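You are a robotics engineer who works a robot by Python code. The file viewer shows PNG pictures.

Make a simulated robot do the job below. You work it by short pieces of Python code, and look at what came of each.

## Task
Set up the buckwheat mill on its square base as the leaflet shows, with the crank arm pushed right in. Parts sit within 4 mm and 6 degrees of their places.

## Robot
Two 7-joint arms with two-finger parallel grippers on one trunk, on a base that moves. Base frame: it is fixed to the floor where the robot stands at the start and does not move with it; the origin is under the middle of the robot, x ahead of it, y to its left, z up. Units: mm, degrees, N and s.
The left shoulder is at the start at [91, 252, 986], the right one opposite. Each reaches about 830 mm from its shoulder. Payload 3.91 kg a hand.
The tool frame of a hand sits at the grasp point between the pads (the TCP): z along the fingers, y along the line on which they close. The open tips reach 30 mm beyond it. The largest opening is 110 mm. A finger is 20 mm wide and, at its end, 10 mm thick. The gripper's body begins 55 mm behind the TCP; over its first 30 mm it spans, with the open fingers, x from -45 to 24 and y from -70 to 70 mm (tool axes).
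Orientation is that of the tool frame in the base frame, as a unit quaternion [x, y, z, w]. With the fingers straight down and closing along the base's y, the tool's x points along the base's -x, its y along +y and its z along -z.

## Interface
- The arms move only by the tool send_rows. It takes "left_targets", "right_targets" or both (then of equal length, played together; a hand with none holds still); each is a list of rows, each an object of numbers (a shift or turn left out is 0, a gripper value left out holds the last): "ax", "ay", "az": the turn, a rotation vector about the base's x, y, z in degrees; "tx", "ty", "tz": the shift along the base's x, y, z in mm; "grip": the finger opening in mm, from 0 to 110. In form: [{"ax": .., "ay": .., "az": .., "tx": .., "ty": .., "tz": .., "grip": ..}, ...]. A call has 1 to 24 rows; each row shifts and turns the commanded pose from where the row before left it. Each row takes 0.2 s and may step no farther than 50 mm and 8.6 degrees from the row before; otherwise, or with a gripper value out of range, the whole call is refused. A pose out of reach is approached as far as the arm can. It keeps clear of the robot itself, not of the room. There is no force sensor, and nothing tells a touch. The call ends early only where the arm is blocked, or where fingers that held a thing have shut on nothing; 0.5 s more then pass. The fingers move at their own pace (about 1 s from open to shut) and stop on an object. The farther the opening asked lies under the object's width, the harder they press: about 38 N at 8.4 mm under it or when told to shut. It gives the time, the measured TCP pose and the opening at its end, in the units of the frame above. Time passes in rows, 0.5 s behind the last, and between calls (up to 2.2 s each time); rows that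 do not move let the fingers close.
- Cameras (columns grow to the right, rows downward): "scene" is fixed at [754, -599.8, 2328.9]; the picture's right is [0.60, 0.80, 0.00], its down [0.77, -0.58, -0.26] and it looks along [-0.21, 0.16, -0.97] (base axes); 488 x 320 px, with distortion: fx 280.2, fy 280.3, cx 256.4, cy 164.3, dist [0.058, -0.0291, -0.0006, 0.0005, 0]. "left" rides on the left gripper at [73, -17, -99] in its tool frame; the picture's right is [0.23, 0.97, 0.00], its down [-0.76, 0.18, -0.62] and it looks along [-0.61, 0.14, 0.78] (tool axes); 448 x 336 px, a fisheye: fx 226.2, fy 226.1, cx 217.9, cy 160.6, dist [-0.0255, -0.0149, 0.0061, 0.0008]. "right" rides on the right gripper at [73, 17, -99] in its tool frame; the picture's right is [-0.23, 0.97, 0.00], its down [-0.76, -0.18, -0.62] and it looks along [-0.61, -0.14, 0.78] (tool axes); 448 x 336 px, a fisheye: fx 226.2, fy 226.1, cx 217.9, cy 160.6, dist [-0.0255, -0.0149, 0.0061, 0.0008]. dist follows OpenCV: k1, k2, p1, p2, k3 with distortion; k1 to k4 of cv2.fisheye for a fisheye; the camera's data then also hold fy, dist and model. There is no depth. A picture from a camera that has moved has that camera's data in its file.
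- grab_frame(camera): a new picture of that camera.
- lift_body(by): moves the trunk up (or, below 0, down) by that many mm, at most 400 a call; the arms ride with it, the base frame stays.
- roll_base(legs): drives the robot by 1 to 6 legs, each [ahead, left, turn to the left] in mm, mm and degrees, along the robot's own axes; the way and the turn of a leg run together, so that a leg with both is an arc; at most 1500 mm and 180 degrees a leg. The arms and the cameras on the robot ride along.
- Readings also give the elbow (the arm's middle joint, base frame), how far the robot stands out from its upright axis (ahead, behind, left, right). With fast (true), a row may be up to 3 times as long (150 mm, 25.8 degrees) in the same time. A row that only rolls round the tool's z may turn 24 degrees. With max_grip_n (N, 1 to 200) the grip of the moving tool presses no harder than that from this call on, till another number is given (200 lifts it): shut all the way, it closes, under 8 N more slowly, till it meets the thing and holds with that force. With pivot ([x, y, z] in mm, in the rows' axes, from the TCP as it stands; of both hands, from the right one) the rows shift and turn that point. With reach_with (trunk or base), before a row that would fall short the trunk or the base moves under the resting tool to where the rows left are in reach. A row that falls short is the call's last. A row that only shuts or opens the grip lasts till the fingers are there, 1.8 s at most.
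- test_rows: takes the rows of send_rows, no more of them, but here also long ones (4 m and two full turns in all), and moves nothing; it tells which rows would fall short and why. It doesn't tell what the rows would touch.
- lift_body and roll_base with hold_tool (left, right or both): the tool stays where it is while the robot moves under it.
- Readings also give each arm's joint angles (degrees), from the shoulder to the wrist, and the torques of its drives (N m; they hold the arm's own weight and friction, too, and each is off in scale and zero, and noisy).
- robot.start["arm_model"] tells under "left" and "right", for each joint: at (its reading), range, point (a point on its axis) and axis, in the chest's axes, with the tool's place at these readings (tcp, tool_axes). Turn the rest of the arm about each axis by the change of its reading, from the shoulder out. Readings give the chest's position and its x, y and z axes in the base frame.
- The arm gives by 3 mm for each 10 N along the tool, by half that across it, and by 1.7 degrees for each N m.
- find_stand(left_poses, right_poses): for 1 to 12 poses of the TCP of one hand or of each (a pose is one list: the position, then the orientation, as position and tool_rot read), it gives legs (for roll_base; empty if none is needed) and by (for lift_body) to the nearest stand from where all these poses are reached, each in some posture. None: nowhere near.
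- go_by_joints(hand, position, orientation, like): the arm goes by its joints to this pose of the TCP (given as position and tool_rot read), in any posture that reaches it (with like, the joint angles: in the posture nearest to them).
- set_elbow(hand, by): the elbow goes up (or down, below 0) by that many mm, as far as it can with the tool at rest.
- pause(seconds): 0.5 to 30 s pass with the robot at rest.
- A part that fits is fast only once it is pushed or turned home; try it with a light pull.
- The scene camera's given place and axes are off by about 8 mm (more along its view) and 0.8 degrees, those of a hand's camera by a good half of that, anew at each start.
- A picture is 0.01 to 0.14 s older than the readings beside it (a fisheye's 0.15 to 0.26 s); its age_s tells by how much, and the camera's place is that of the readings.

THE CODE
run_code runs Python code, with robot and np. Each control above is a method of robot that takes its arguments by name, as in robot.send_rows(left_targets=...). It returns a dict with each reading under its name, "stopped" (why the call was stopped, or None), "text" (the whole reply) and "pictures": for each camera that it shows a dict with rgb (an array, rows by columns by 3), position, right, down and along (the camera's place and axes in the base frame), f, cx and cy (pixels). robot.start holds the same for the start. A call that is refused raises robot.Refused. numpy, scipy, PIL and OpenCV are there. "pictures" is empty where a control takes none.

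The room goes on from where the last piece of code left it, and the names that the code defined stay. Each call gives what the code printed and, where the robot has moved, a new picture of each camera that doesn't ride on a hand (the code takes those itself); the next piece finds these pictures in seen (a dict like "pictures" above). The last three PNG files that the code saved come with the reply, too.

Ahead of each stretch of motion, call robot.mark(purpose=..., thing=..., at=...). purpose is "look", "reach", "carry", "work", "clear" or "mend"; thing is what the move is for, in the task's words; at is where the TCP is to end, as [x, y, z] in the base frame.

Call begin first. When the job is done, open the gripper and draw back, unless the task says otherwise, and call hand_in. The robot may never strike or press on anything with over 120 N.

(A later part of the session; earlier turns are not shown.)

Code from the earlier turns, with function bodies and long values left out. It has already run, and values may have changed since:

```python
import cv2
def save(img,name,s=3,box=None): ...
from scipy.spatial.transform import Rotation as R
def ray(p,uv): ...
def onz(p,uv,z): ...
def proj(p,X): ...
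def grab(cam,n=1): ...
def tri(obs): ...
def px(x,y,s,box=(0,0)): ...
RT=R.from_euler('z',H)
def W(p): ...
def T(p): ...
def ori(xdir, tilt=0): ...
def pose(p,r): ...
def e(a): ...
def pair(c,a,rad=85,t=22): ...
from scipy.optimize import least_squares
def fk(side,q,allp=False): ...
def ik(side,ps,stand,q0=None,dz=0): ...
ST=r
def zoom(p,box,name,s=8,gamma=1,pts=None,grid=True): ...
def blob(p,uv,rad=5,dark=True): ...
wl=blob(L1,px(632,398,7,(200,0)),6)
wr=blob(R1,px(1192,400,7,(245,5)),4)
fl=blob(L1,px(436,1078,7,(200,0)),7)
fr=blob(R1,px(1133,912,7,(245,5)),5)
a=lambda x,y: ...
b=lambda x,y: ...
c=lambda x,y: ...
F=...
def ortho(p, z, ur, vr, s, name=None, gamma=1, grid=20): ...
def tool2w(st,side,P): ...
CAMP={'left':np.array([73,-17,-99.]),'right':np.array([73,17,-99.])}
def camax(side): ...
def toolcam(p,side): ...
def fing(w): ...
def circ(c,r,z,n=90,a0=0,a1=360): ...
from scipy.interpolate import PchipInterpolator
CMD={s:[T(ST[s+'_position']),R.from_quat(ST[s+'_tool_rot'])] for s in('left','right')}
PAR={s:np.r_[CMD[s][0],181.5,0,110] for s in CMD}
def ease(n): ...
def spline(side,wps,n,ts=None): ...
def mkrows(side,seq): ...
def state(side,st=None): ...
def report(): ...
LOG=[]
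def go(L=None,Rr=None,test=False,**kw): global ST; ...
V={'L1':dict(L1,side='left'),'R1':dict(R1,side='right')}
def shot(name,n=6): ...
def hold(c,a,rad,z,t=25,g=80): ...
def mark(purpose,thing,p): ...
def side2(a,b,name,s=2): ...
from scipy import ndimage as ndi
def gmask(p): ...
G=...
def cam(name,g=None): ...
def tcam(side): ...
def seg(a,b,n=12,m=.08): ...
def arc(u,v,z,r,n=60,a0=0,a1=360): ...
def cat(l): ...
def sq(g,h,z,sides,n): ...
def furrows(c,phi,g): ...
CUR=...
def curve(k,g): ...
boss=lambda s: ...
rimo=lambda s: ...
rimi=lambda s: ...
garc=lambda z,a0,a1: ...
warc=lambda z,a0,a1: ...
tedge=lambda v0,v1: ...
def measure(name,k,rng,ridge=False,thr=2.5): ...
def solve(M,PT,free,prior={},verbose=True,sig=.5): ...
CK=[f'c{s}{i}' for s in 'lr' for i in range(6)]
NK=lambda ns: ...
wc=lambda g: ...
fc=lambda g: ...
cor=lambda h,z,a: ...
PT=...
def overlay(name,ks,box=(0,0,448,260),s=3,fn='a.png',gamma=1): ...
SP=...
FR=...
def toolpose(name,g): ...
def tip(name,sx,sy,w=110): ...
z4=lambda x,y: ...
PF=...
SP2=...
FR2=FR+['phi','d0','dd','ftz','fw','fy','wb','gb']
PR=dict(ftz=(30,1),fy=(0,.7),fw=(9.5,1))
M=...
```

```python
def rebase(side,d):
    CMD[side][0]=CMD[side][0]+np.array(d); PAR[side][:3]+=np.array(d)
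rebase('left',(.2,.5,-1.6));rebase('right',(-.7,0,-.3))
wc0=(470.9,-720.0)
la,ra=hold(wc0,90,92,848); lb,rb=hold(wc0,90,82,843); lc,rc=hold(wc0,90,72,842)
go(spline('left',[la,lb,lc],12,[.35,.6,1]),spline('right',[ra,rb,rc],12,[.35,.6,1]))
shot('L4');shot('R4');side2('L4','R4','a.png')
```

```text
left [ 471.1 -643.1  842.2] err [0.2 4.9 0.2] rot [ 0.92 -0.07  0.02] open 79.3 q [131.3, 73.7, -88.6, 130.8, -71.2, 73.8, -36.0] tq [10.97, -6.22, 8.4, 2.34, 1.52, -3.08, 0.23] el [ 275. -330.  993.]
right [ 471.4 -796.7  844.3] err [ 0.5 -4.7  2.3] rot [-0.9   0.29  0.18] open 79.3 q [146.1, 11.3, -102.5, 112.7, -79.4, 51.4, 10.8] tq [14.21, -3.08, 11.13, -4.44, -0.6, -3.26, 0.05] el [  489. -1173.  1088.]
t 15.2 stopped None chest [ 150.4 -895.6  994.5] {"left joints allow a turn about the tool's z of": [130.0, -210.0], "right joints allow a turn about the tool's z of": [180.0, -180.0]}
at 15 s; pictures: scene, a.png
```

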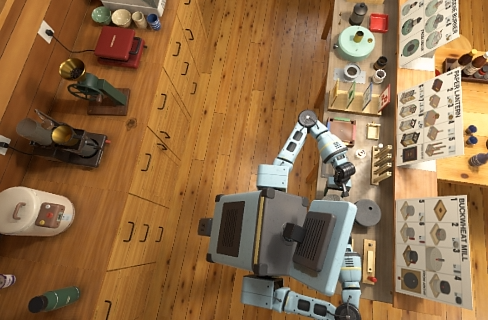

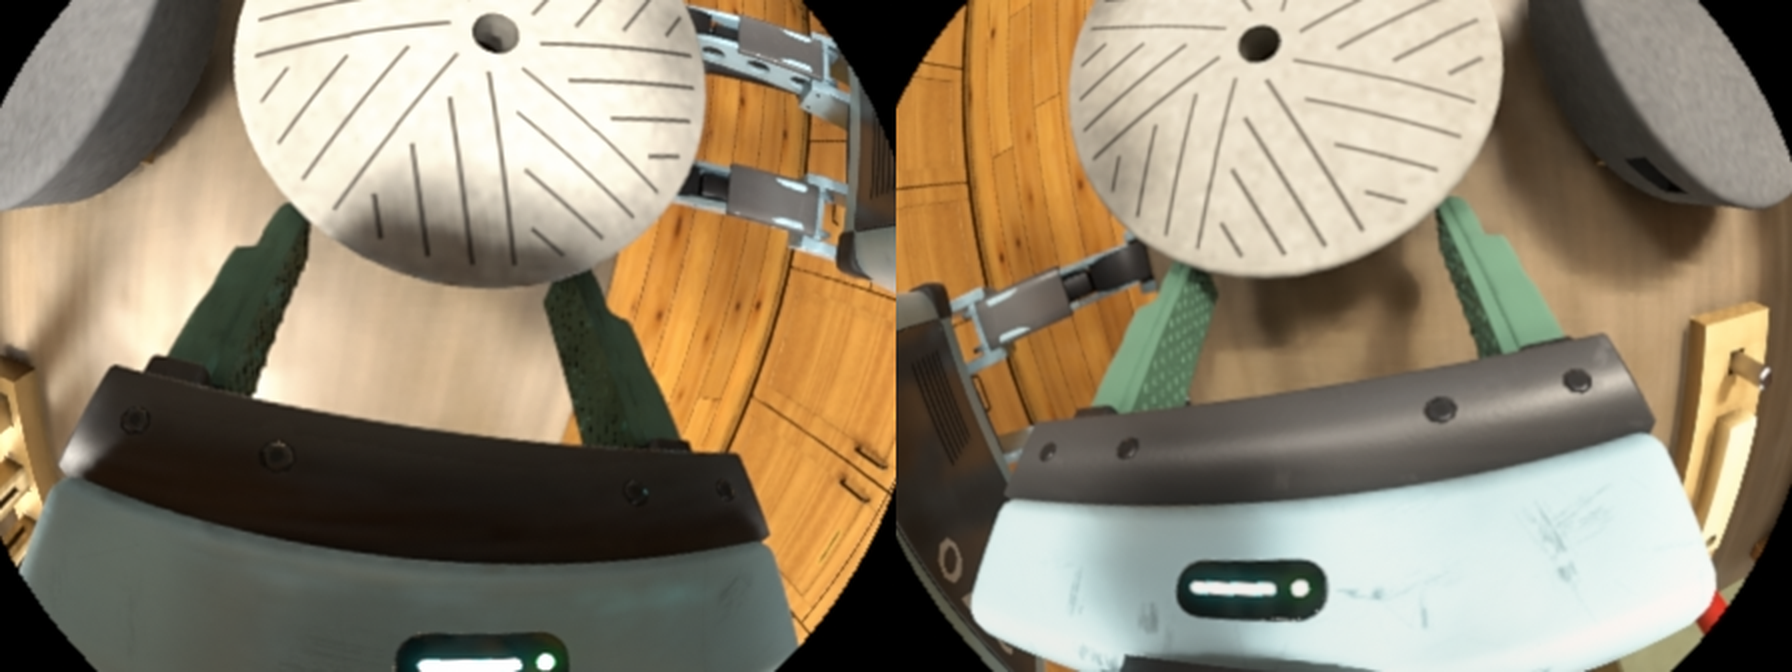

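```python
def jac(st,side):
    C=np.array(st['chest axes']).T; P,O,pts=fk(side,st[side+'_joint angles'],True)
    Rm=RT.inv().as_matrix()@C
    return Rm@P/1000,Rm@O,[(Rm@p/1000,Rm@a) for p,a in pts]
def gravreg(st,side):
    P,O,pts=jac(st,side); g=np.array([0,0,9.81])
    ms=[(pts[3][0],3),(pts[5][0],5),(P-O[:,2]*.09,7)]
    return np.array([[np.cross(a,x-p)@g if i<n else 0 for x,n in ms] for i,(p,a) in enumerate(pts)])
FREE={s:[robot.start,LOG[0][0],LOG[1][0]] for s in CMD}
def force(side,st=None,ref=None,pt=(0,0,0)):
    st=st or ST; A=np.vstack([gravreg(f,s) for s in FREE for f in FREE[s]]); b=np.concatenate([f[s+'_joint torques'] for s in FREE for f in FREE[s]])
    m=np.linalg.lstsq(A,b,rcond=None)[0]; res=lambda f:np.array(f[side+'_joint torques'])-gravreg(f,side)@m
    d=res(st)-(res(ref) if ref else np.mean([res(f) for f in FREE[side]],0))
    P,O,pts=jac(st,side); X=P+O@np.array(pt)/1000; J=np.array([np.cross(a,X-p) for p,a in pts]); w=np.array([1,1,1.5,1.5,5,5,5])
    Fv=np.linalg.lstsq(J*w[:,None],d*w,rcond=None)[0]
    return Fv.round(1),(d-J@Fv).round(2)
for s in CMD:
    for f in FREE[s]: print(s,force(s,f))
    print(s,'now',force(s,pt=(10,0,30)))
def stonefit(names,c0,phi0=None,kind='w',rngs=(8,4,1.5),verbose=True):
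    G.update(su=c0[0],sv=c0[1],sz=c0[2],sa=0.,sb=0.,sphi=phi0 or 0.)
    def tf(g,XT):
        Rm=R.from_euler('zxy',[g['sphi'],g['sa'],g['sb']],degrees=True); return Rm.apply(XT[0])+[g['su'],g['sv'],g['sz']],Rm.apply(XT[1])
    top=lambda g:tf(g,arc(0,0,0,g[kind+'R'],72)); fu=lambda g:tf(g,furrows(np.zeros(3),0,g))
    ho=(lambda g:tf(g,arc(0,0,0,g['wr'],12))) if kind=='w' else (lambda g:tf(g,arc(g['fd'],0,0,g['fr'],16)))
    for rng in rngs:
        M=[measure(n,k,rng,thr=1.5) for n in names for k in(top,ho)]+([measure(n,fu,min(rng,5),True) for n in names] if kind=='w' else [])
        solve(M,[],['su','sv','sz','sa','sb','sphi']+NK(names),verbose=verbose and rng==rngs[-1])
    return [top,ho]+([fu] if kind=='w' else [])
ks=stonefit(['L4','R4'],(470.9,-720,844),19.4)
for n in('L4','R4'):
    o,Rt=toolpose(n,G); print(o.round(1),np.round([G[k] for k in NK([n])],2))
    for sy in(-1,1):
        x=o+Rt@[10,sy*39.6,30]; print(x.round(1),np.hypot(x[0]-G['su'],x[1]-G['sv']).round(1))
zoom(V['L4'],(220,0,280,40),'a.png',12,.7)
```

```text
left (array([ 0.6,  0. , -0.3]), array([ 0.1 ,  0.03, -0.03,  0.07, -0.01, -0.  ,  0.01]))
left (array([ 0.2, -0.1, -0.1]), array([ 0.13,  0.19,  0.09,  0.29, -0.03, -0.01,  0.03]))
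left (array([-0.2, -0.3,  0.6]), array([-0.2 , -0.3 , -0.04, -0.37,  0.04,  0.02, -0.05]))
left now (array([  2.6, -16.6,  -0.4]), array([ 0.15, -0.07, -0.16, -0.22,  0.04,  0.01,  0.2 ]))
right (array([-0.2, -0.4,  0.4]), array([ 0.12, -0.45, -0.07, -0.01, -0.01,  0.02, -0.01]))
right (array([-0.6,  0.1, -0. ]), array([-0.25,  0.26, -0.07, -0.18,  0.04, -0.01,  0.02]))
right (array([ 0.3,  0.4, -0.1]), array([ 0.01,  0.21,  0.01,  0.27, -0.05, -0.02, -0.02]))
right now (array([ 1.3, 17.5, -2.9]), array([ 0.12, -0.98,  0.18, -0.58,  0.08,  0.08,  0.09]))
cost 36.7 201 su=471.16(0.37) sv=-720.30(0.37) sz=843.79(0.37) sa=-0.11(0.20) sb=-0.69(0.14) sphi=19.34(0.07)
[ 471.5 -643.3  841.7] [-0.54  0.14  1.06 -0.01 -0.05  0.01]
[ 511.  -664.9  818.3] 68.3
[ 431.8 -664.5  818.5] 68.3
[ 471.5 -797.5  843. ] [-0.34  0.79 -0.83 -0.01 -0.04 -0.05]
[ 431.7 -776.3  819.9] 68.5
[ 510.9 -776.   819.4] 68.4
at 15 s; pictures: a.png
```

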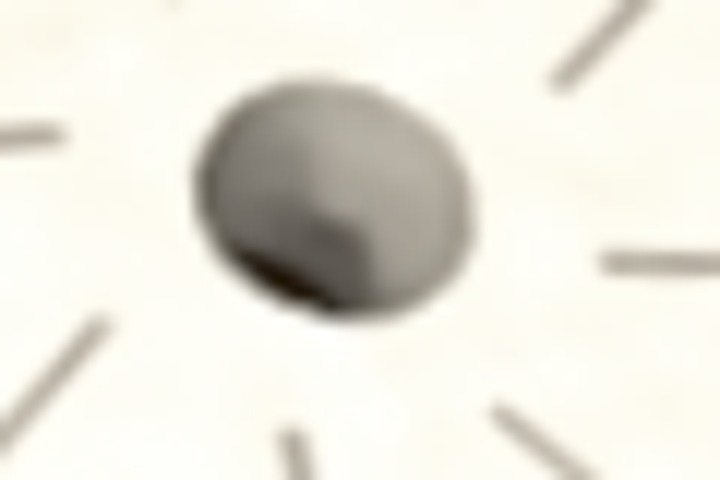

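```python
HP=np.array([470.9,-720.0,90,72,842,25,80.])   # u,v,axis,radial,z,tilt,grip
def carry(wps,n,ts=None,test=False):
    global HP
    P=np.vstack([HP]+[np.r_[w,HP[len(w):]] for w in wps])
    if ts is None:
        d=np.linalg.norm(np.diff(P,axis=0)*[1,1,1.5,3,1,2,.3],axis=1); ts=np.cumsum(d)/d.sum()
    Q=PchipInterpolator(np.r_[0,ts],P)(ease(n)); hs=[hold(q[:2],*q[2:]) for q in Q]
    out=go([h[0] for h in hs],[h[1] for h in hs],test=test)
    if test: return out
    HP=Q[-1]; print('F',[force(s,pt=(10,0,30))[0] for s in CMD])
print(carry([(470.9,-720,90,80,880),(492.8,-956.3,69.8,80,880),(492.8,-956.3,69.8,80,843),(492.8,-956.3,115,80,843)],24,test=True))
mark('carry','lower millstone',hold((492.8,-956.3),69.8,77,845)[1])
carry([(470.9,-720,90,67,842),(470.9,-720,90,67,875)],8,[.35,1])
shot('L5');shot('R5');side2('L5','R5','a.png')
ks=stonefit(['L5','R5'],(471,-720,873),19.4)
```

```text
every row is in reach
left [ 471.  -652.   876.3] err [0.1 1.  1.3] rot [ 0.26  0.02 -0.04] open 78.9 q [133.6, 72.0, -85.5, 130.3, -67.5, 76.1, -33.4] tq [9.88, -1.07, 7.63, -0.22, 0.24, -0.38, -0.04] el [ 282. -332. 1006.]
right [ 471.6 -786.6  874.6] err [ 0.7  0.4 -0.4] rot [-0.15  0.08 -0.28] open 79.2 q [147.9, 10.5, -99.6, 110.8, -76.0, 53.2, 10.1] tq [14.03, 2.31, 8.02, -2.52, -0.24, -0.47, -0.08] el [  487. -1170.  1104.]
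t 17.4 stopped None chest [ 150.7 -894.6  997.7] {"left joints allow a turn about the tool's z of": [140.0, -210.0], "right joints allow a turn about the tool's z of": [180.0, -180.0]}
F [array([ 0.2, -0.9,  0.1]), array([ 1. ,  1.4, -0.7])]
cost 21.2 71 su=470.11(0.38) sv=-719.97(0.38) sz=873.67(0.40) sa=0.90(0.36) sb=-1.22(0.24) sphi=19.80(0.14)
at 17 s; pictures: scene, a.png
```

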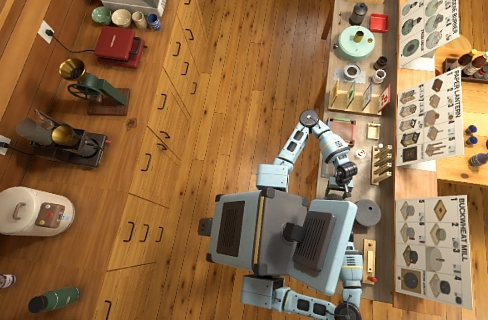

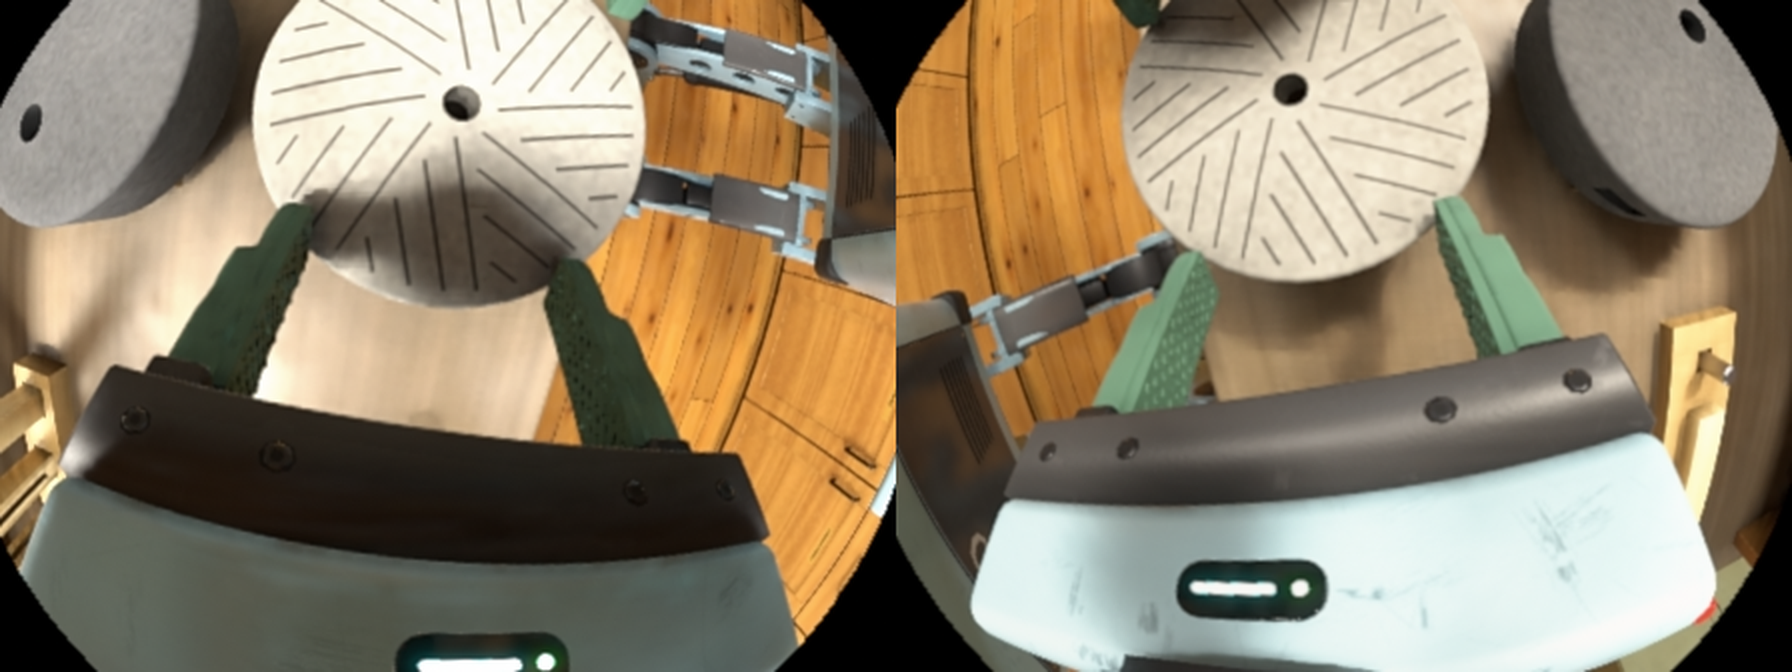

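```python
ks=stonefit(['L5','R5'],(471,-720,844),19.4)
overlay('L5',ks,fn='a.png'); overlay('R5',ks+['gtop'],fn='b.png')
for n in('L5','R5'):
    o,Rt=toolpose(n,G); print(o.round(1))
    for sy in(-1,1):
        for sx in(-1,1):
            x=o+Rt@[sx*10,sy*39.6,30]; print(x.round(1),np.hypot(x[0]-G['su'],x[1]-G['sv']).round(1))
zoom(V['R5'],(90,90,350,215),'c.png',5)
```

```text
cost 29.6 238 su=472.70(0.37) sv=-717.23(0.37) sz=843.98(0.38) sa=-0.08(0.23) sb=-0.68(0.16) sphi=19.69(0.07)
[ 471.4 -653.8  875.3]
[ 511.  -657.3  843.9] 71.1
[ 511.  -675.4  852.3] 56.7
[ 431.8 -657.3  843.8] 72.5
[ 431.8 -675.4  852.2] 58.5
[ 470.9 -787.5  875.1]
[ 431.2 -783.9  843.7] 78.5
[ 431.3 -765.7  852.1] 63.8
[ 510.4 -784.1  843.5] 76.7
[ 510.5 -765.9  851.9] 61.6
at 17 s; pictures: a.png, b.png, c.png
```

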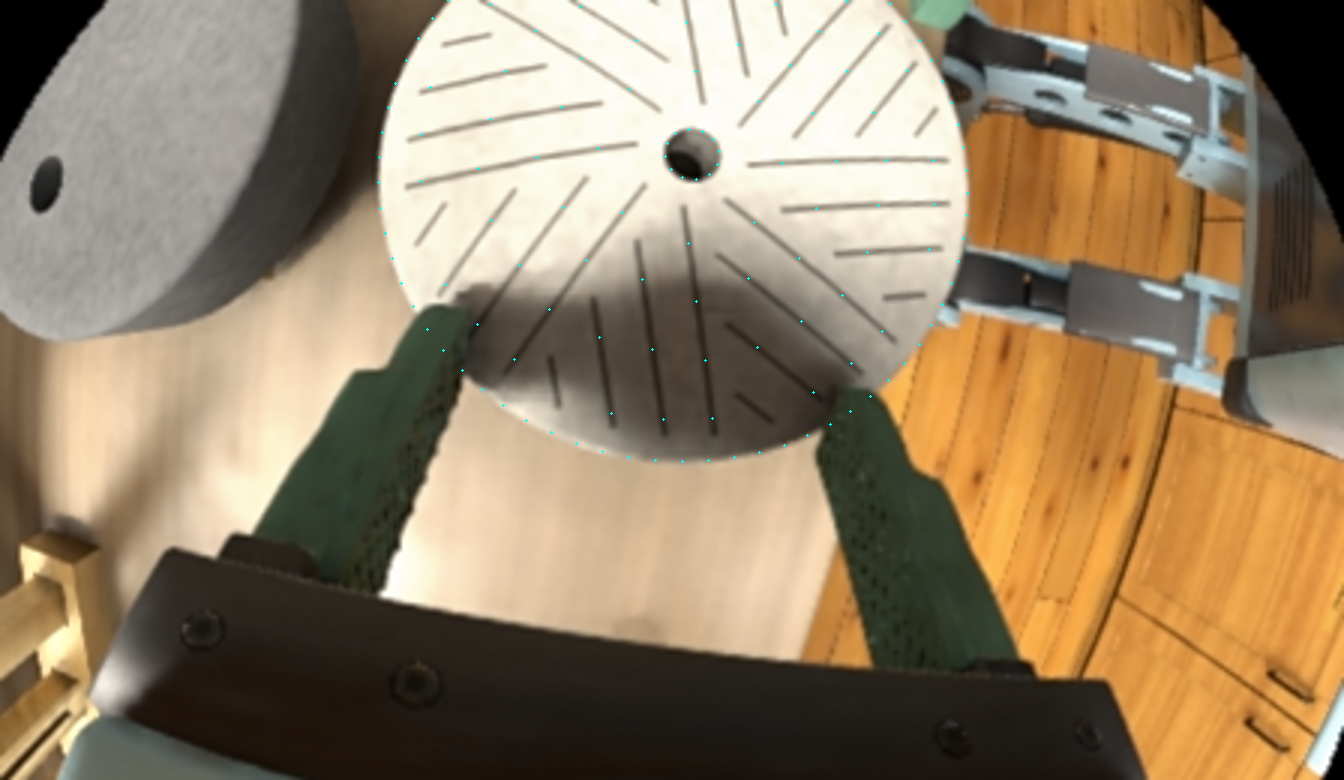

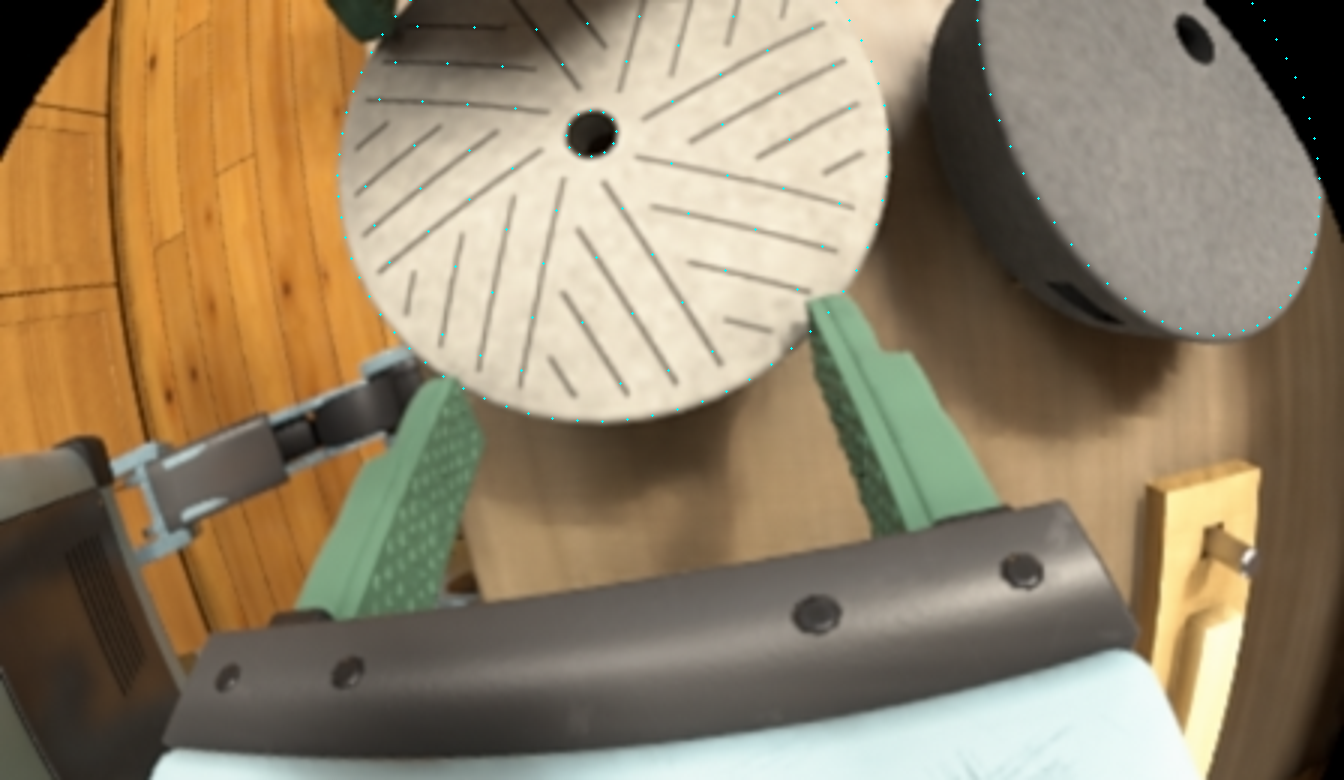

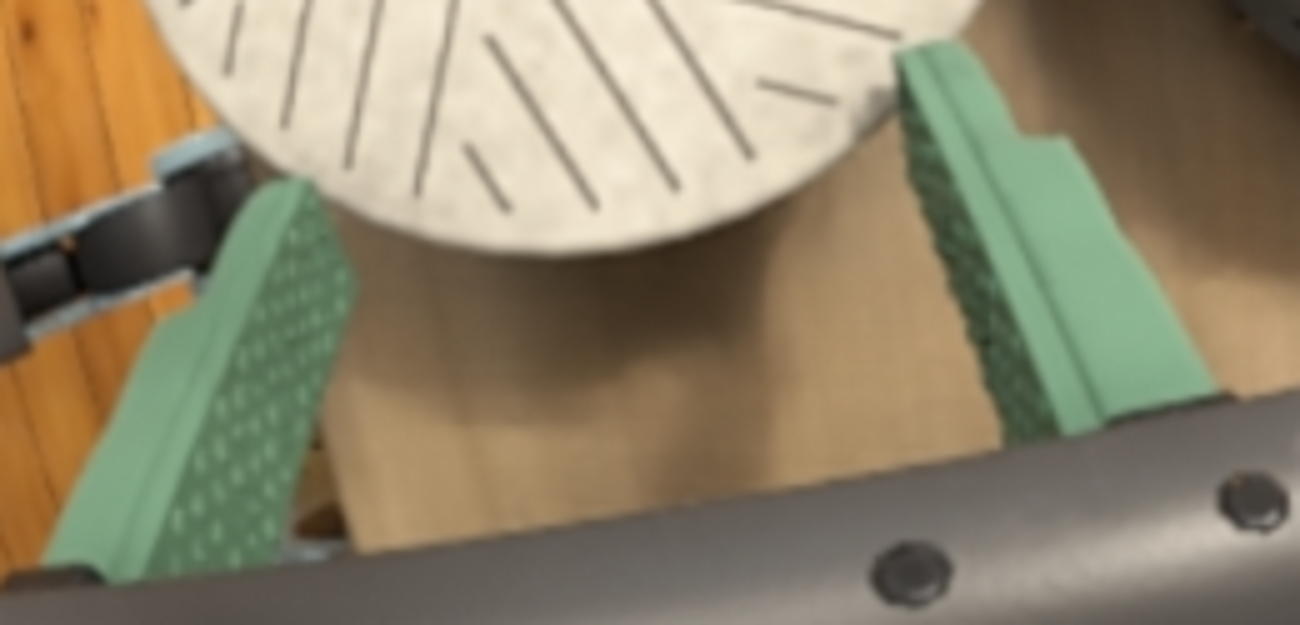

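```python
c=(472.5,-717.3)
mark('mend','lower millstone',hold(c,90,66,835)[1])
carry([(*c,90,83,874,25,104),(*c,90,79,838,25,104),(*c,90,69,835,25,104),(*c,90,57,834,25,100)],16,[.22,.5,.68,1])
shot('L6');shot('R6');side2('L6','R6','a.png')
ks=stonefit(['L6','R6'],(*c,844),19.6)
def tips(ns,w):
  for n in ns:
    o,Rt=toolpose(n,G); print(n,o.round(1),end=' ')
    for sy in(-1,1):
        x=o+Rt@[10,sy*w/2,30]; print(x.round(1),np.hypot(x[0]-G['su'],x[1]-G['sv']).round(1),'below top',(G['sz']-x[2]).round(1),end=' ')
    print()
tips(['L6','R6'],ST['left_opening'])
```

```text
left [ 473.6 -650.6  837.1] err [1.1 9.7 3.1] rot [ 1.87 -0.11  0.38] open 104.3 q [128.4, 72.0, -87.1, 131.1, -74.0, 73.5, -33.5] tq [10.38, -11.52, 8.65, 4.82, 3.13, -6.17, 0.24] el [ 280. -334.  991.]
right [ 471.8 -782.2  835.4] err [-0.7 -7.9  1.4] rot [-1.5   0.16  0.24] open 104.5 q [144.9, 8.2, -103.4, 109.9, -80.0, 51.0, 10.7] tq [13.85, -5.23, 13.31, -5.38, -1.01, -4.78, 0.2] el [  491. -1158.  1087.]
t 20.8 stopped None chest [ 150.7 -896.2  997.6] {"left joints allow a turn about the tool's z of": [140.0, -200.0], "right joints allow a turn about the tool's z of": [180.0, -180.0]}
F [array([  3.8, -35.3,  -3.2]), array([ 2. , 26.4, -4.3])]
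cost 36.6 213 su=472.30(0.37) sv=-717.27(0.37) sz=844.69(0.36) sa=-0.05(0.17) sb=-0.66(0.12) sphi=19.69(0.07)
L6 [ 472.7 -651.6  836.9] [ 525.  -672.3  813.3] 69.3 below top 31.4 [ 420.7 -672.8  813.1] 68.1 below top 31.6 
R6 [ 472.1 -783.4  835.5] [ 419.7 -762.6  812.2] 69.4 below top 32.5 [ 524.  -761.9  811.7] 68.3 below top 33.0
at 21 s; pictures: scene, a.png
```

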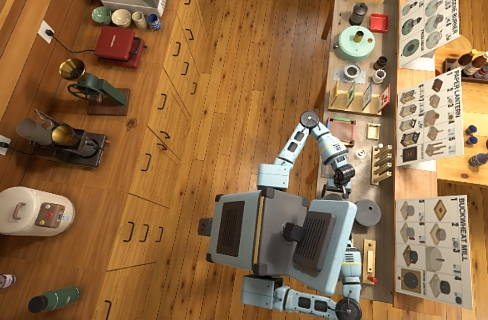

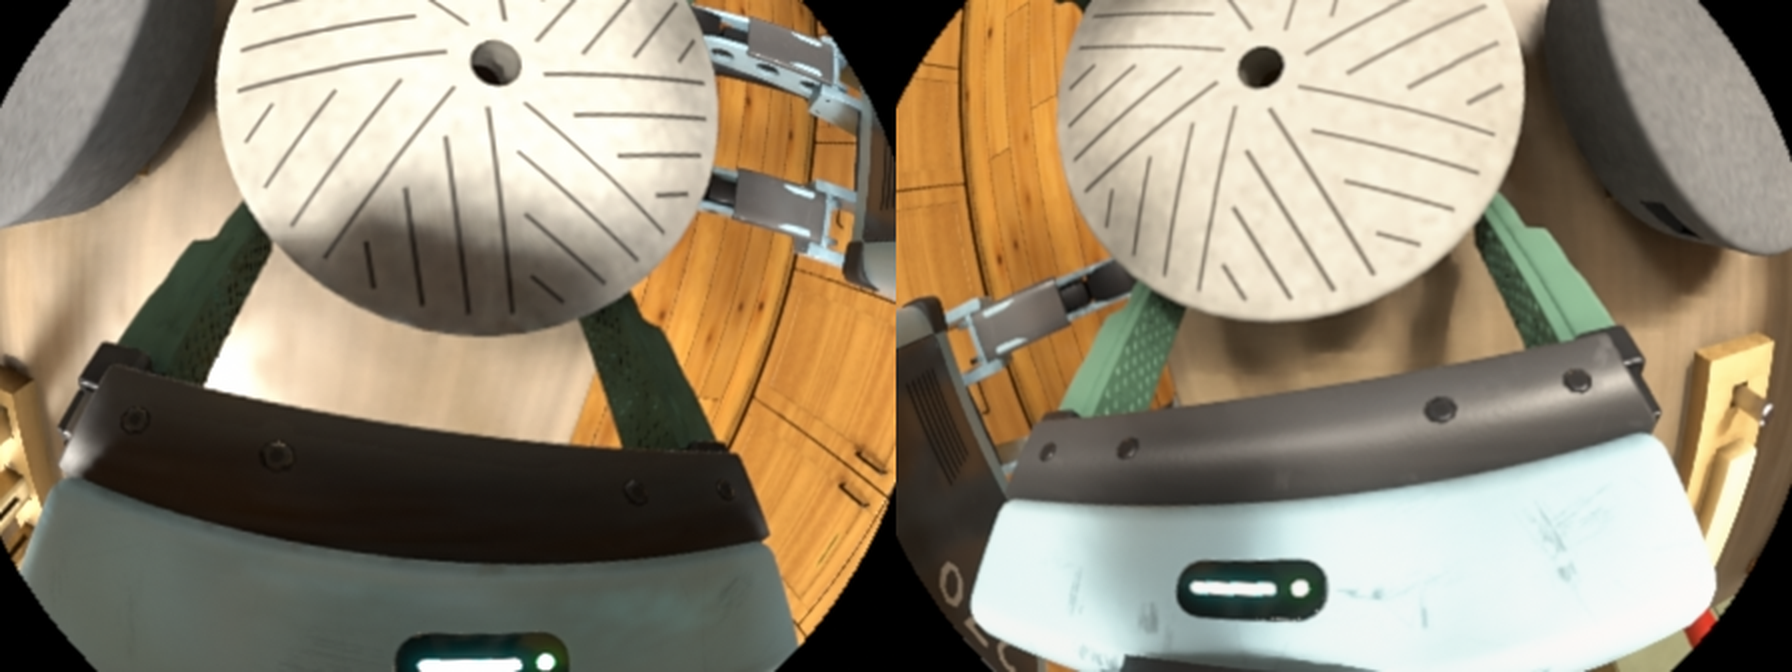

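```python
mark('carry','lower millstone',hold((492.8,-956.3),69.8,66,838)[1])
carry([(*c,90,55,835),(*c,90,55,847)],6,[.3,1])
shot('L7');shot('R7');side2('L7','R7','a.png')
def bestfit(ns,c0,phi,zs,kind='w'):
    # coarse search over height by edge strength
    sc=[]
    for z in zs:
        s=0
        for n in ns:
            p=cam(n); g=ndi.gaussian_gradient_magnitude(p['rgb'].mean(2),2.5); uv=proj(p,W(circ(c0,69.6,z))); ok=(uv[:,1]>0)&(uv[:,0]>0)&(uv[:,0]<447)&(uv[:,1]<335)
            s+=ndi.map_coordinates(g,[uv[ok,1],uv[ok,0]],order=1).mean()
        sc.append(s)
    return stonefit(ns,(*c0,zs[int(np.argmax(sc))]),phi,kind)
ks=bestfit(['L7','R7'],c,19.7,np.arange(842,860,2.));tips(['L7','R7'],ST['left_opening'])
```

```text
left [ 475.3 -650.4  844.6] err [ 2.8 11.9 -2.4] rot [2.37 0.14 0.  ] open 104.3 q [129.3, 71.2, -86.1, 130.9, -73.0, 75.2, -32.6] tq [13.01, -10.75, 11.27, 5.65, 4.68, -6.8, 0.17] el [ 288. -335.  998.]
right [ 473.1 -782.3  839.8] err [  0.6 -10.   -7.2] rot [-3.21  0.36  0.16] open 104.5 q [145.6, 7.5, -102.7, 108.9, -78.2, 53.4, 10.1] tq [18.76, -3.98, 21.19, -8.18, -1.36, -7.29, 0.15] el [  492. -1155.  1089.]
t 22.3 stopped None chest [ 152.2 -894.5  997.7] {"left joints allow a turn about the tool's z of": [140.0, -200.0], "right joints allow a turn about the tool's z of": [180.0, -180.0]}
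F [array([ -1.3, -36.2,   8.5]), array([ 2.3, 31.1, 12.6])]
cost 33.2 217 su=474.63(0.37) sv=-719.73(0.37) sz=849.61(0.36) sa=2.52(0.16) sb=-0.39(0.12) sphi=19.55(0.07)
L7 [ 475.2 -653.2  843.8] [ 527.3 -673.8  819.9] 69.9 below top 29.7 [ 423.  -674.   819.9] 69.0 below top 29.7 
R7 [ 474.3 -783.5  839.3] [ 421.9 -763.4  815.5] 68.4 below top 34.1 [ 526.2 -762.9  814.7] 67.2 below top 34.9
at 22 s; pictures: scene, a.png
```

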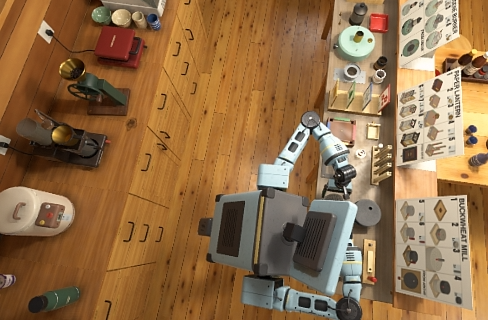

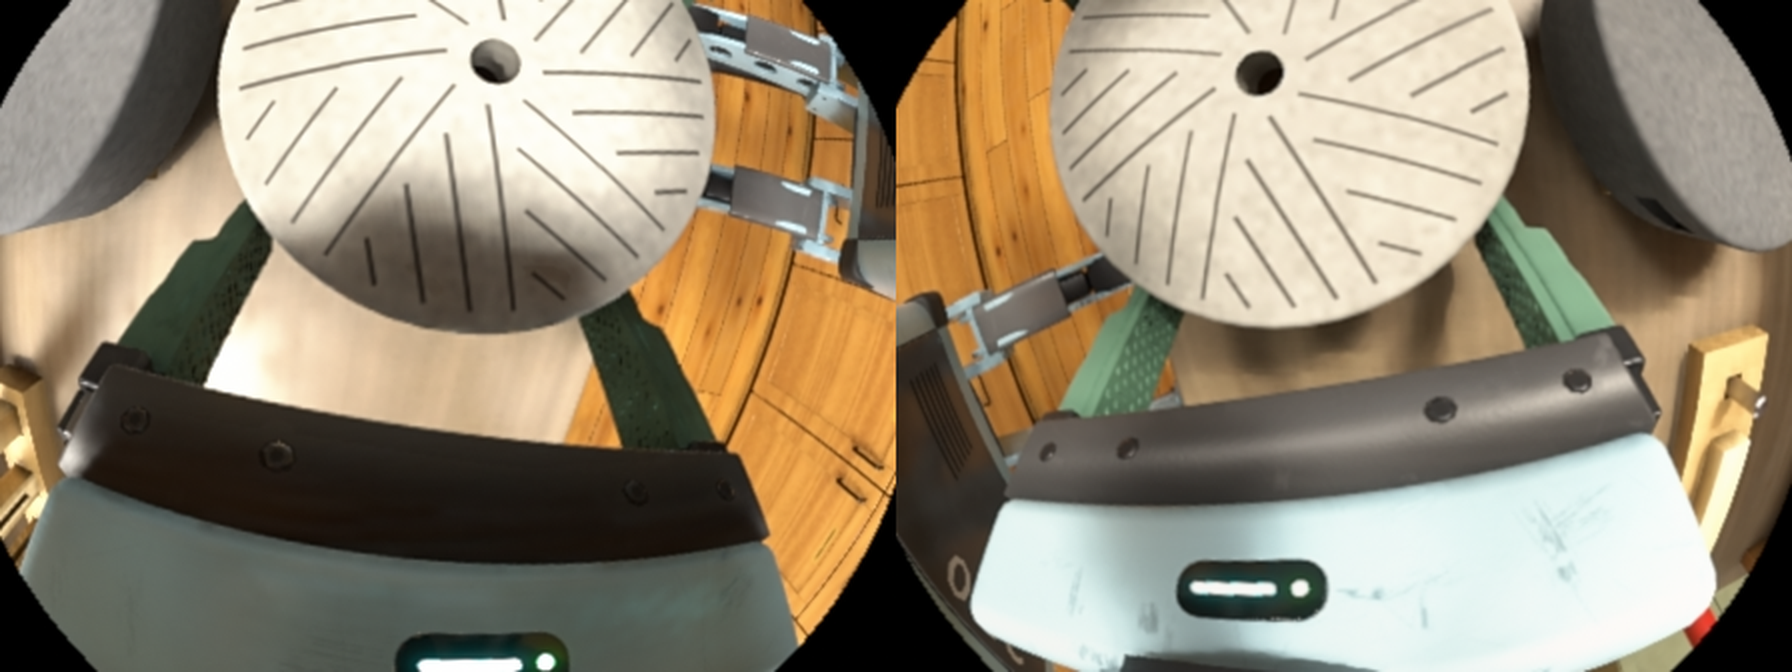

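```python
HP=np.r_[HP,0.]
def hold(c,a,rad,z,t=25,g=80,dz=0):
    c=np.array([c[0],c[1],z]); k=np.array([0,0,dz/2]); return np.r_[c+rad*e(a)-k,a+180,t,g],np.r_[c-rad*e(a)+k,a,t,g]
carry([(472.5,-730,90,53,868,25,100,4.5),(481,-840,82,53,874,25,100,2),(491.5,-955,69.6,53,868,25,100,0)],20,[.2,.58,1])
shot('L8');shot('R8');side2('L8','R8','a.png')
m=(state('left')[0]+state('right')[0])/2
ks=bestfit(['L8','R8'],m[:2],-0.8,np.arange(846,880,2.));tips(['L8','R8'],ST['left_opening'])
overlay('L8',ks+[rimo('FLNR')],fn='b.png')
```

```text
left [ 515.1 -892.   863.1] err [ 5.2 13.3 -4.9] rot [ 2.85 -0.71  0.33] open 104.5 q [132.3, 24.3, -87.3, 108.2, -72.8, 73.7, -28.6] tq [18.7, -15.54, 16.76, 5.1, 4.26, -8.51, 0.27] el [ 475. -524. 1019.]
right [  470.3 -1013.7   862.1] err [-2.8 -9.  -5.9] rot [-2.9   1.58  0.14] open 104.6 q [150.5, 51.3, -104.1, 138.2, -82.5, 61.6, 17.9] tq [15.87, -7.22, 16.82, -8.05, -2.42, -8.03, 0.12] el [  393. -1383.  1071.]
t 26.8 stopped None chest [ 152.3 -895.   997.4] {"left joints allow a turn about the tool's z of": [140.0, -230.0], "right joints allow a turn about the tool's z of": [150.0, -190.0]}
F [array([-13.3, -40.2,   8.1]), array([14.1, 34.1,  9.9])]
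cost 41.4 211 su=493.48(0.37) sv=-953.73(0.37) sz=869.68(0.37) sa=-0.24(0.18) sb=0.15(0.13) sphi=-0.68(0.07)
L8 [ 516.3 -893.2  862.4] [ 558.2 -930.4  838.1] 68.8 below top 31.6 [ 460.1 -894.3  838.6] 68.1 below top 31.1 
R8 [  470.5 -1014.7   862. ] [ 428.3 -977.5  838.3] 69.4 below top 31.4 [  526.3 -1013.6   837.3] 68.3 below top 32.4
at 27 s; pictures: scene, a.png, b.png
```

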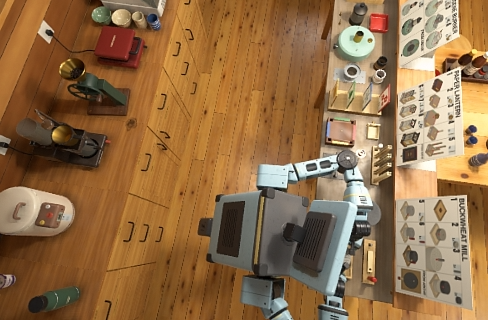

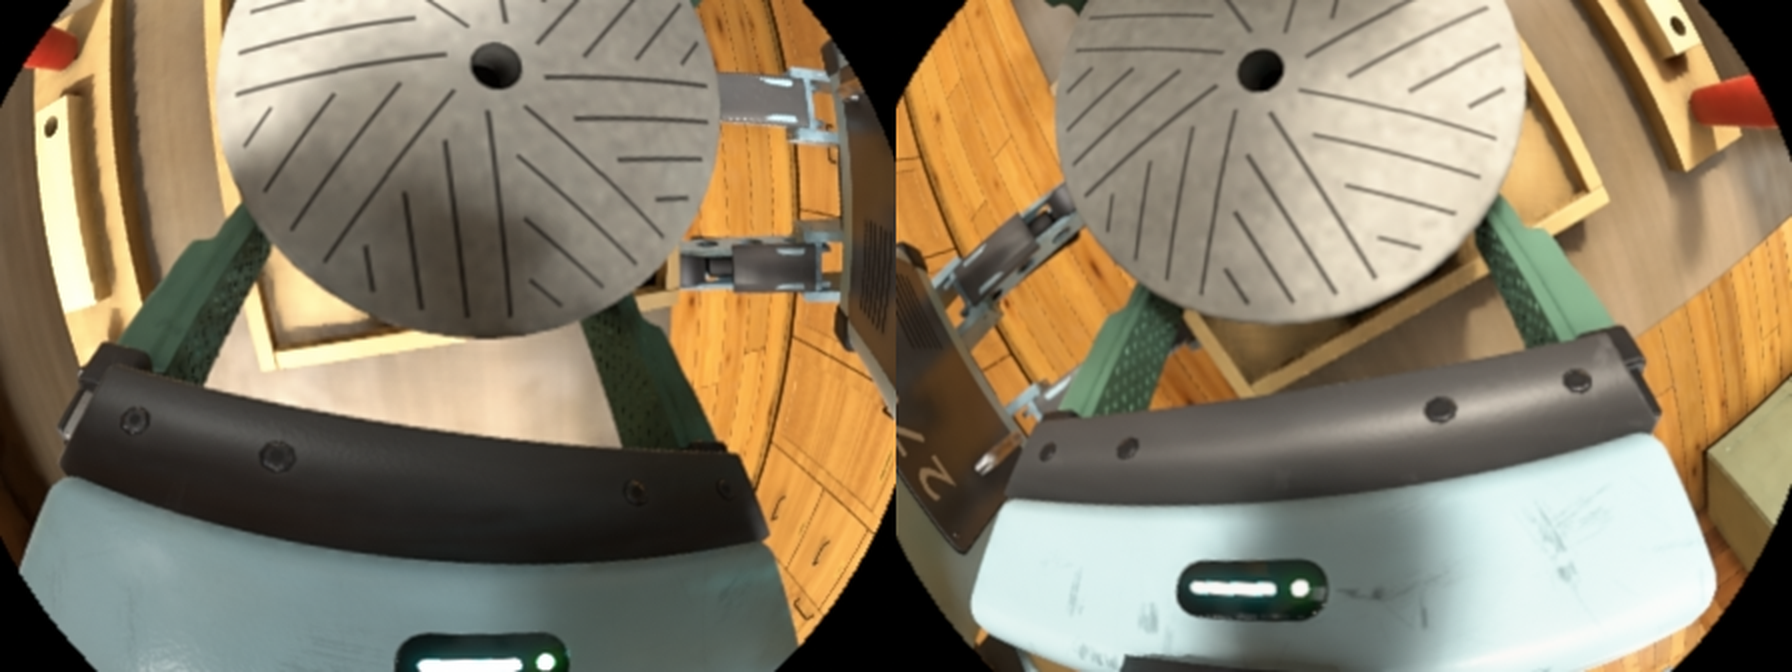

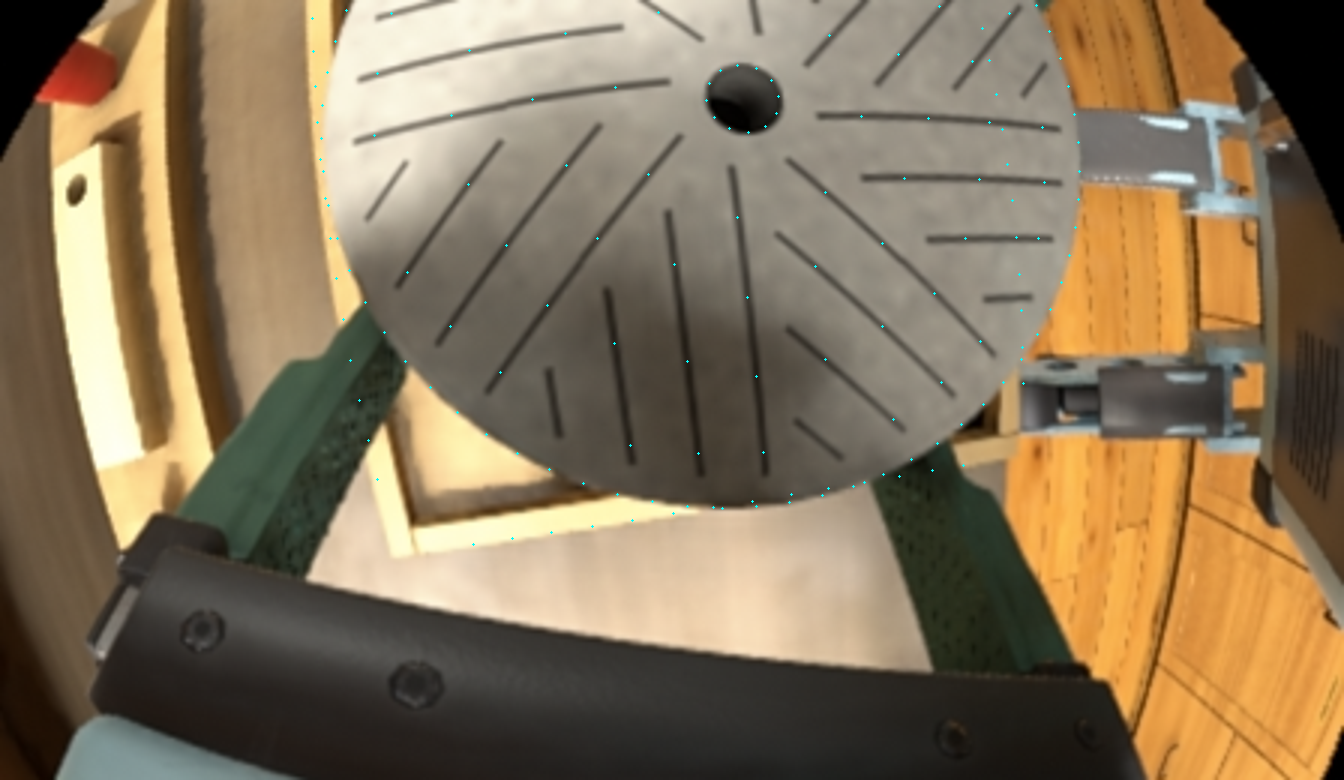

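```python
def part(fn,keep): 
    def f(g):
        X,Tn=fn(g); return X[keep],Tn[keep]
    return f
def unocc(name,fn,c,zs,rad=73):
    X=fn(G)[0]; o=T(cam(name)['position']); keep=np.ones(len(X),bool)
    for z in zs:
        Y=o+(X-o)*((z-o[2])/(X[:,2]-o[2]))[:,None]; keep&=np.hypot(Y[:,0]-c[0],Y[:,1]-c[1])>rad
    return part(fn,keep)
def sqf(g,h,z,sides,n=30):
    c=np.array([g['bu'],g['bv'],g[z]]); az=dict(F=0,L=90,N=180,R=270)
    return cat([seg(c+g[h]*(e(az[s]+g['byaw'])-e(az[s]+90+g['byaw'])),c+g[h]*(e(az[s]+g['byaw'])+e(az[s]+90+g['byaw'])),n,.03) for s in sides])
G0=dict(G)
for rng in (2.5,1.5):
    M=[measure(n,unocc(n,lambda g:sqf(g,'rh','rz','FLR'),(G['su'],G['sv']),(870,818)),rng) for n in('L8','R8')]
    M+=[measure(n,k,1.5,thr=1.5) for n in('L8','R8') for k in ks[:2]]+[measure(n,ks[2],1.5,True) for n in('L8','R8')]
    solve(M,[],['su','sv','sz','sa','sb','sphi','bu','bv','byaw','rz']+NK(['L8','R8']))
zoom(V['R8'],(290,20,380,140),'a.png',8,.8,proj(cam('R8'),W(np.vstack([sqf(dict(G,bf=z),'ri','bf','FR')[0] for z in(793,805)]))))
```

```text
cost 44.1 262 su=493.49(0.37) sv=-953.75(0.37) sz=869.67(0.37) sa=-0.16(0.18) sb=0.14(0.12) sphi=-0.69(0.07) bu=495.18(0.43) bv=-955.79(0.40) byaw=-0.66(0.09) rz=804.74(0.48)
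cost 44.5 266 su=493.47(0.37) sv=-953.74(0.37) sz=869.66(0.37) sa=-0.17(0.18) sb=0.14(0.12) sphi=-0.70(0.07) bu=495.19(0.43) bv=-955.76(0.40) byaw=-0.68(0.09) rz=804.66(0.48)
at 27 s; pictures: a.png
```

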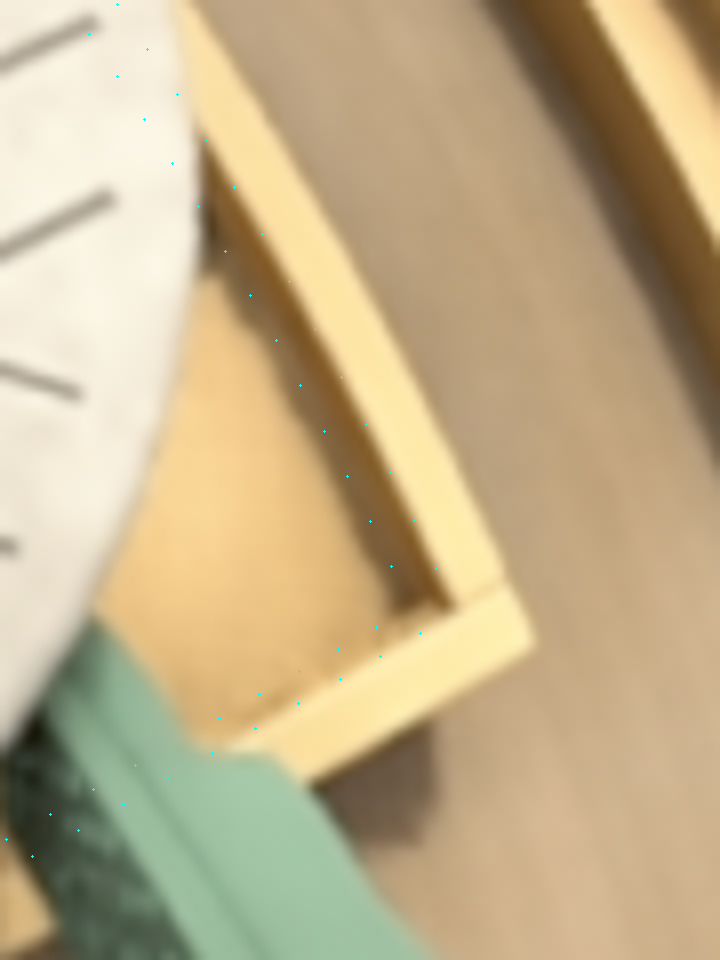

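```python
carry([(492.4,-957.1,69.5,53,859),(492.4,-957.1,69.5,53,841)],8,[.35,1])
shot('L9');shot('R9');side2('L9','R9','a.png')
def seatfit(ns,zs):
    m=(state('left')[0]+state('right')[0])/2
    ks=bestfit(ns,m[:2],G['sphi'],zs)
    for rng in (2.5,1.5):
        M=[measure(n,unocc(n,lambda g:sqf(g,'rh','rz','FLR'),(G['su'],G['sv']),(G['sz'],810)),rng) for n in ns]
        M+=[measure(n,k,1.5,thr=1.5) for n in ns for k in ks[:2]]+[measure(n,ks[2],1.5,True) for n in ns]
        solve(M,[],['su','sv','sz','sa','sb','sphi','bu','bv','byaw','rz']+NK(ns),dict(rz=(805,.5)),verbose=rng<2)
    return ks
ks=seatfit(['L9','R9'],np.arange(842,862,2.))
```

```text
left [ 518.1 -894.7  840. ] err [ 7.1 12.7 -1. ] rot [ 2.49 -0.89 -0.03] open 105.0 q [130.9, 24.1, -89.4, 108.0, -74.6, 71.3, -29.7] tq [14.76, -15.67, 13.91, 5.16, 3.57, -8.08, 0.64] el [ 474. -523. 1008.]
right [  472.2 -1017.1   838.7] err [ -1.7 -10.4  -2.3] rot [-2.64  1.14 -0.25] open 105.1 q [148.8, 51.8, -107.1, 139.1, -87.6, 59.1, 19.2] tq [14.42, -8.7, 14.6, -5.48, -2.06, -7.3, 0.36] el [  394. -1387.  1061.]
t 28.6 stopped None chest [ 150.3 -894.6  995.7] {"left joints allow a turn about the tool's z of": [140.0, -240.0], "right joints allow a turn about the tool's z of": [150.0, -190.0]}
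F [array([-11.2, -41.8,  -1.5]), array([12.7, 34.2,  2.2])]
cost 38.3 212 su=494.86(0.37) sv=-956.28(0.37) sz=848.16(0.37) sa=-0.00(0.17) sb=-0.16(0.13) sphi=-1.04(0.07)
cost 45.0 287 su=494.88(0.37) sv=-956.30(0.37) sz=847.95(0.31) sa=0.10(0.17) sb=-0.23(0.12) sphi=-1.06(0.07) bu=494.89(0.40) bv=-956.05(0.39) byaw=-0.75(0.08) rz=805.43(0.32)
at 29 s; pictures: scene, a.png
```

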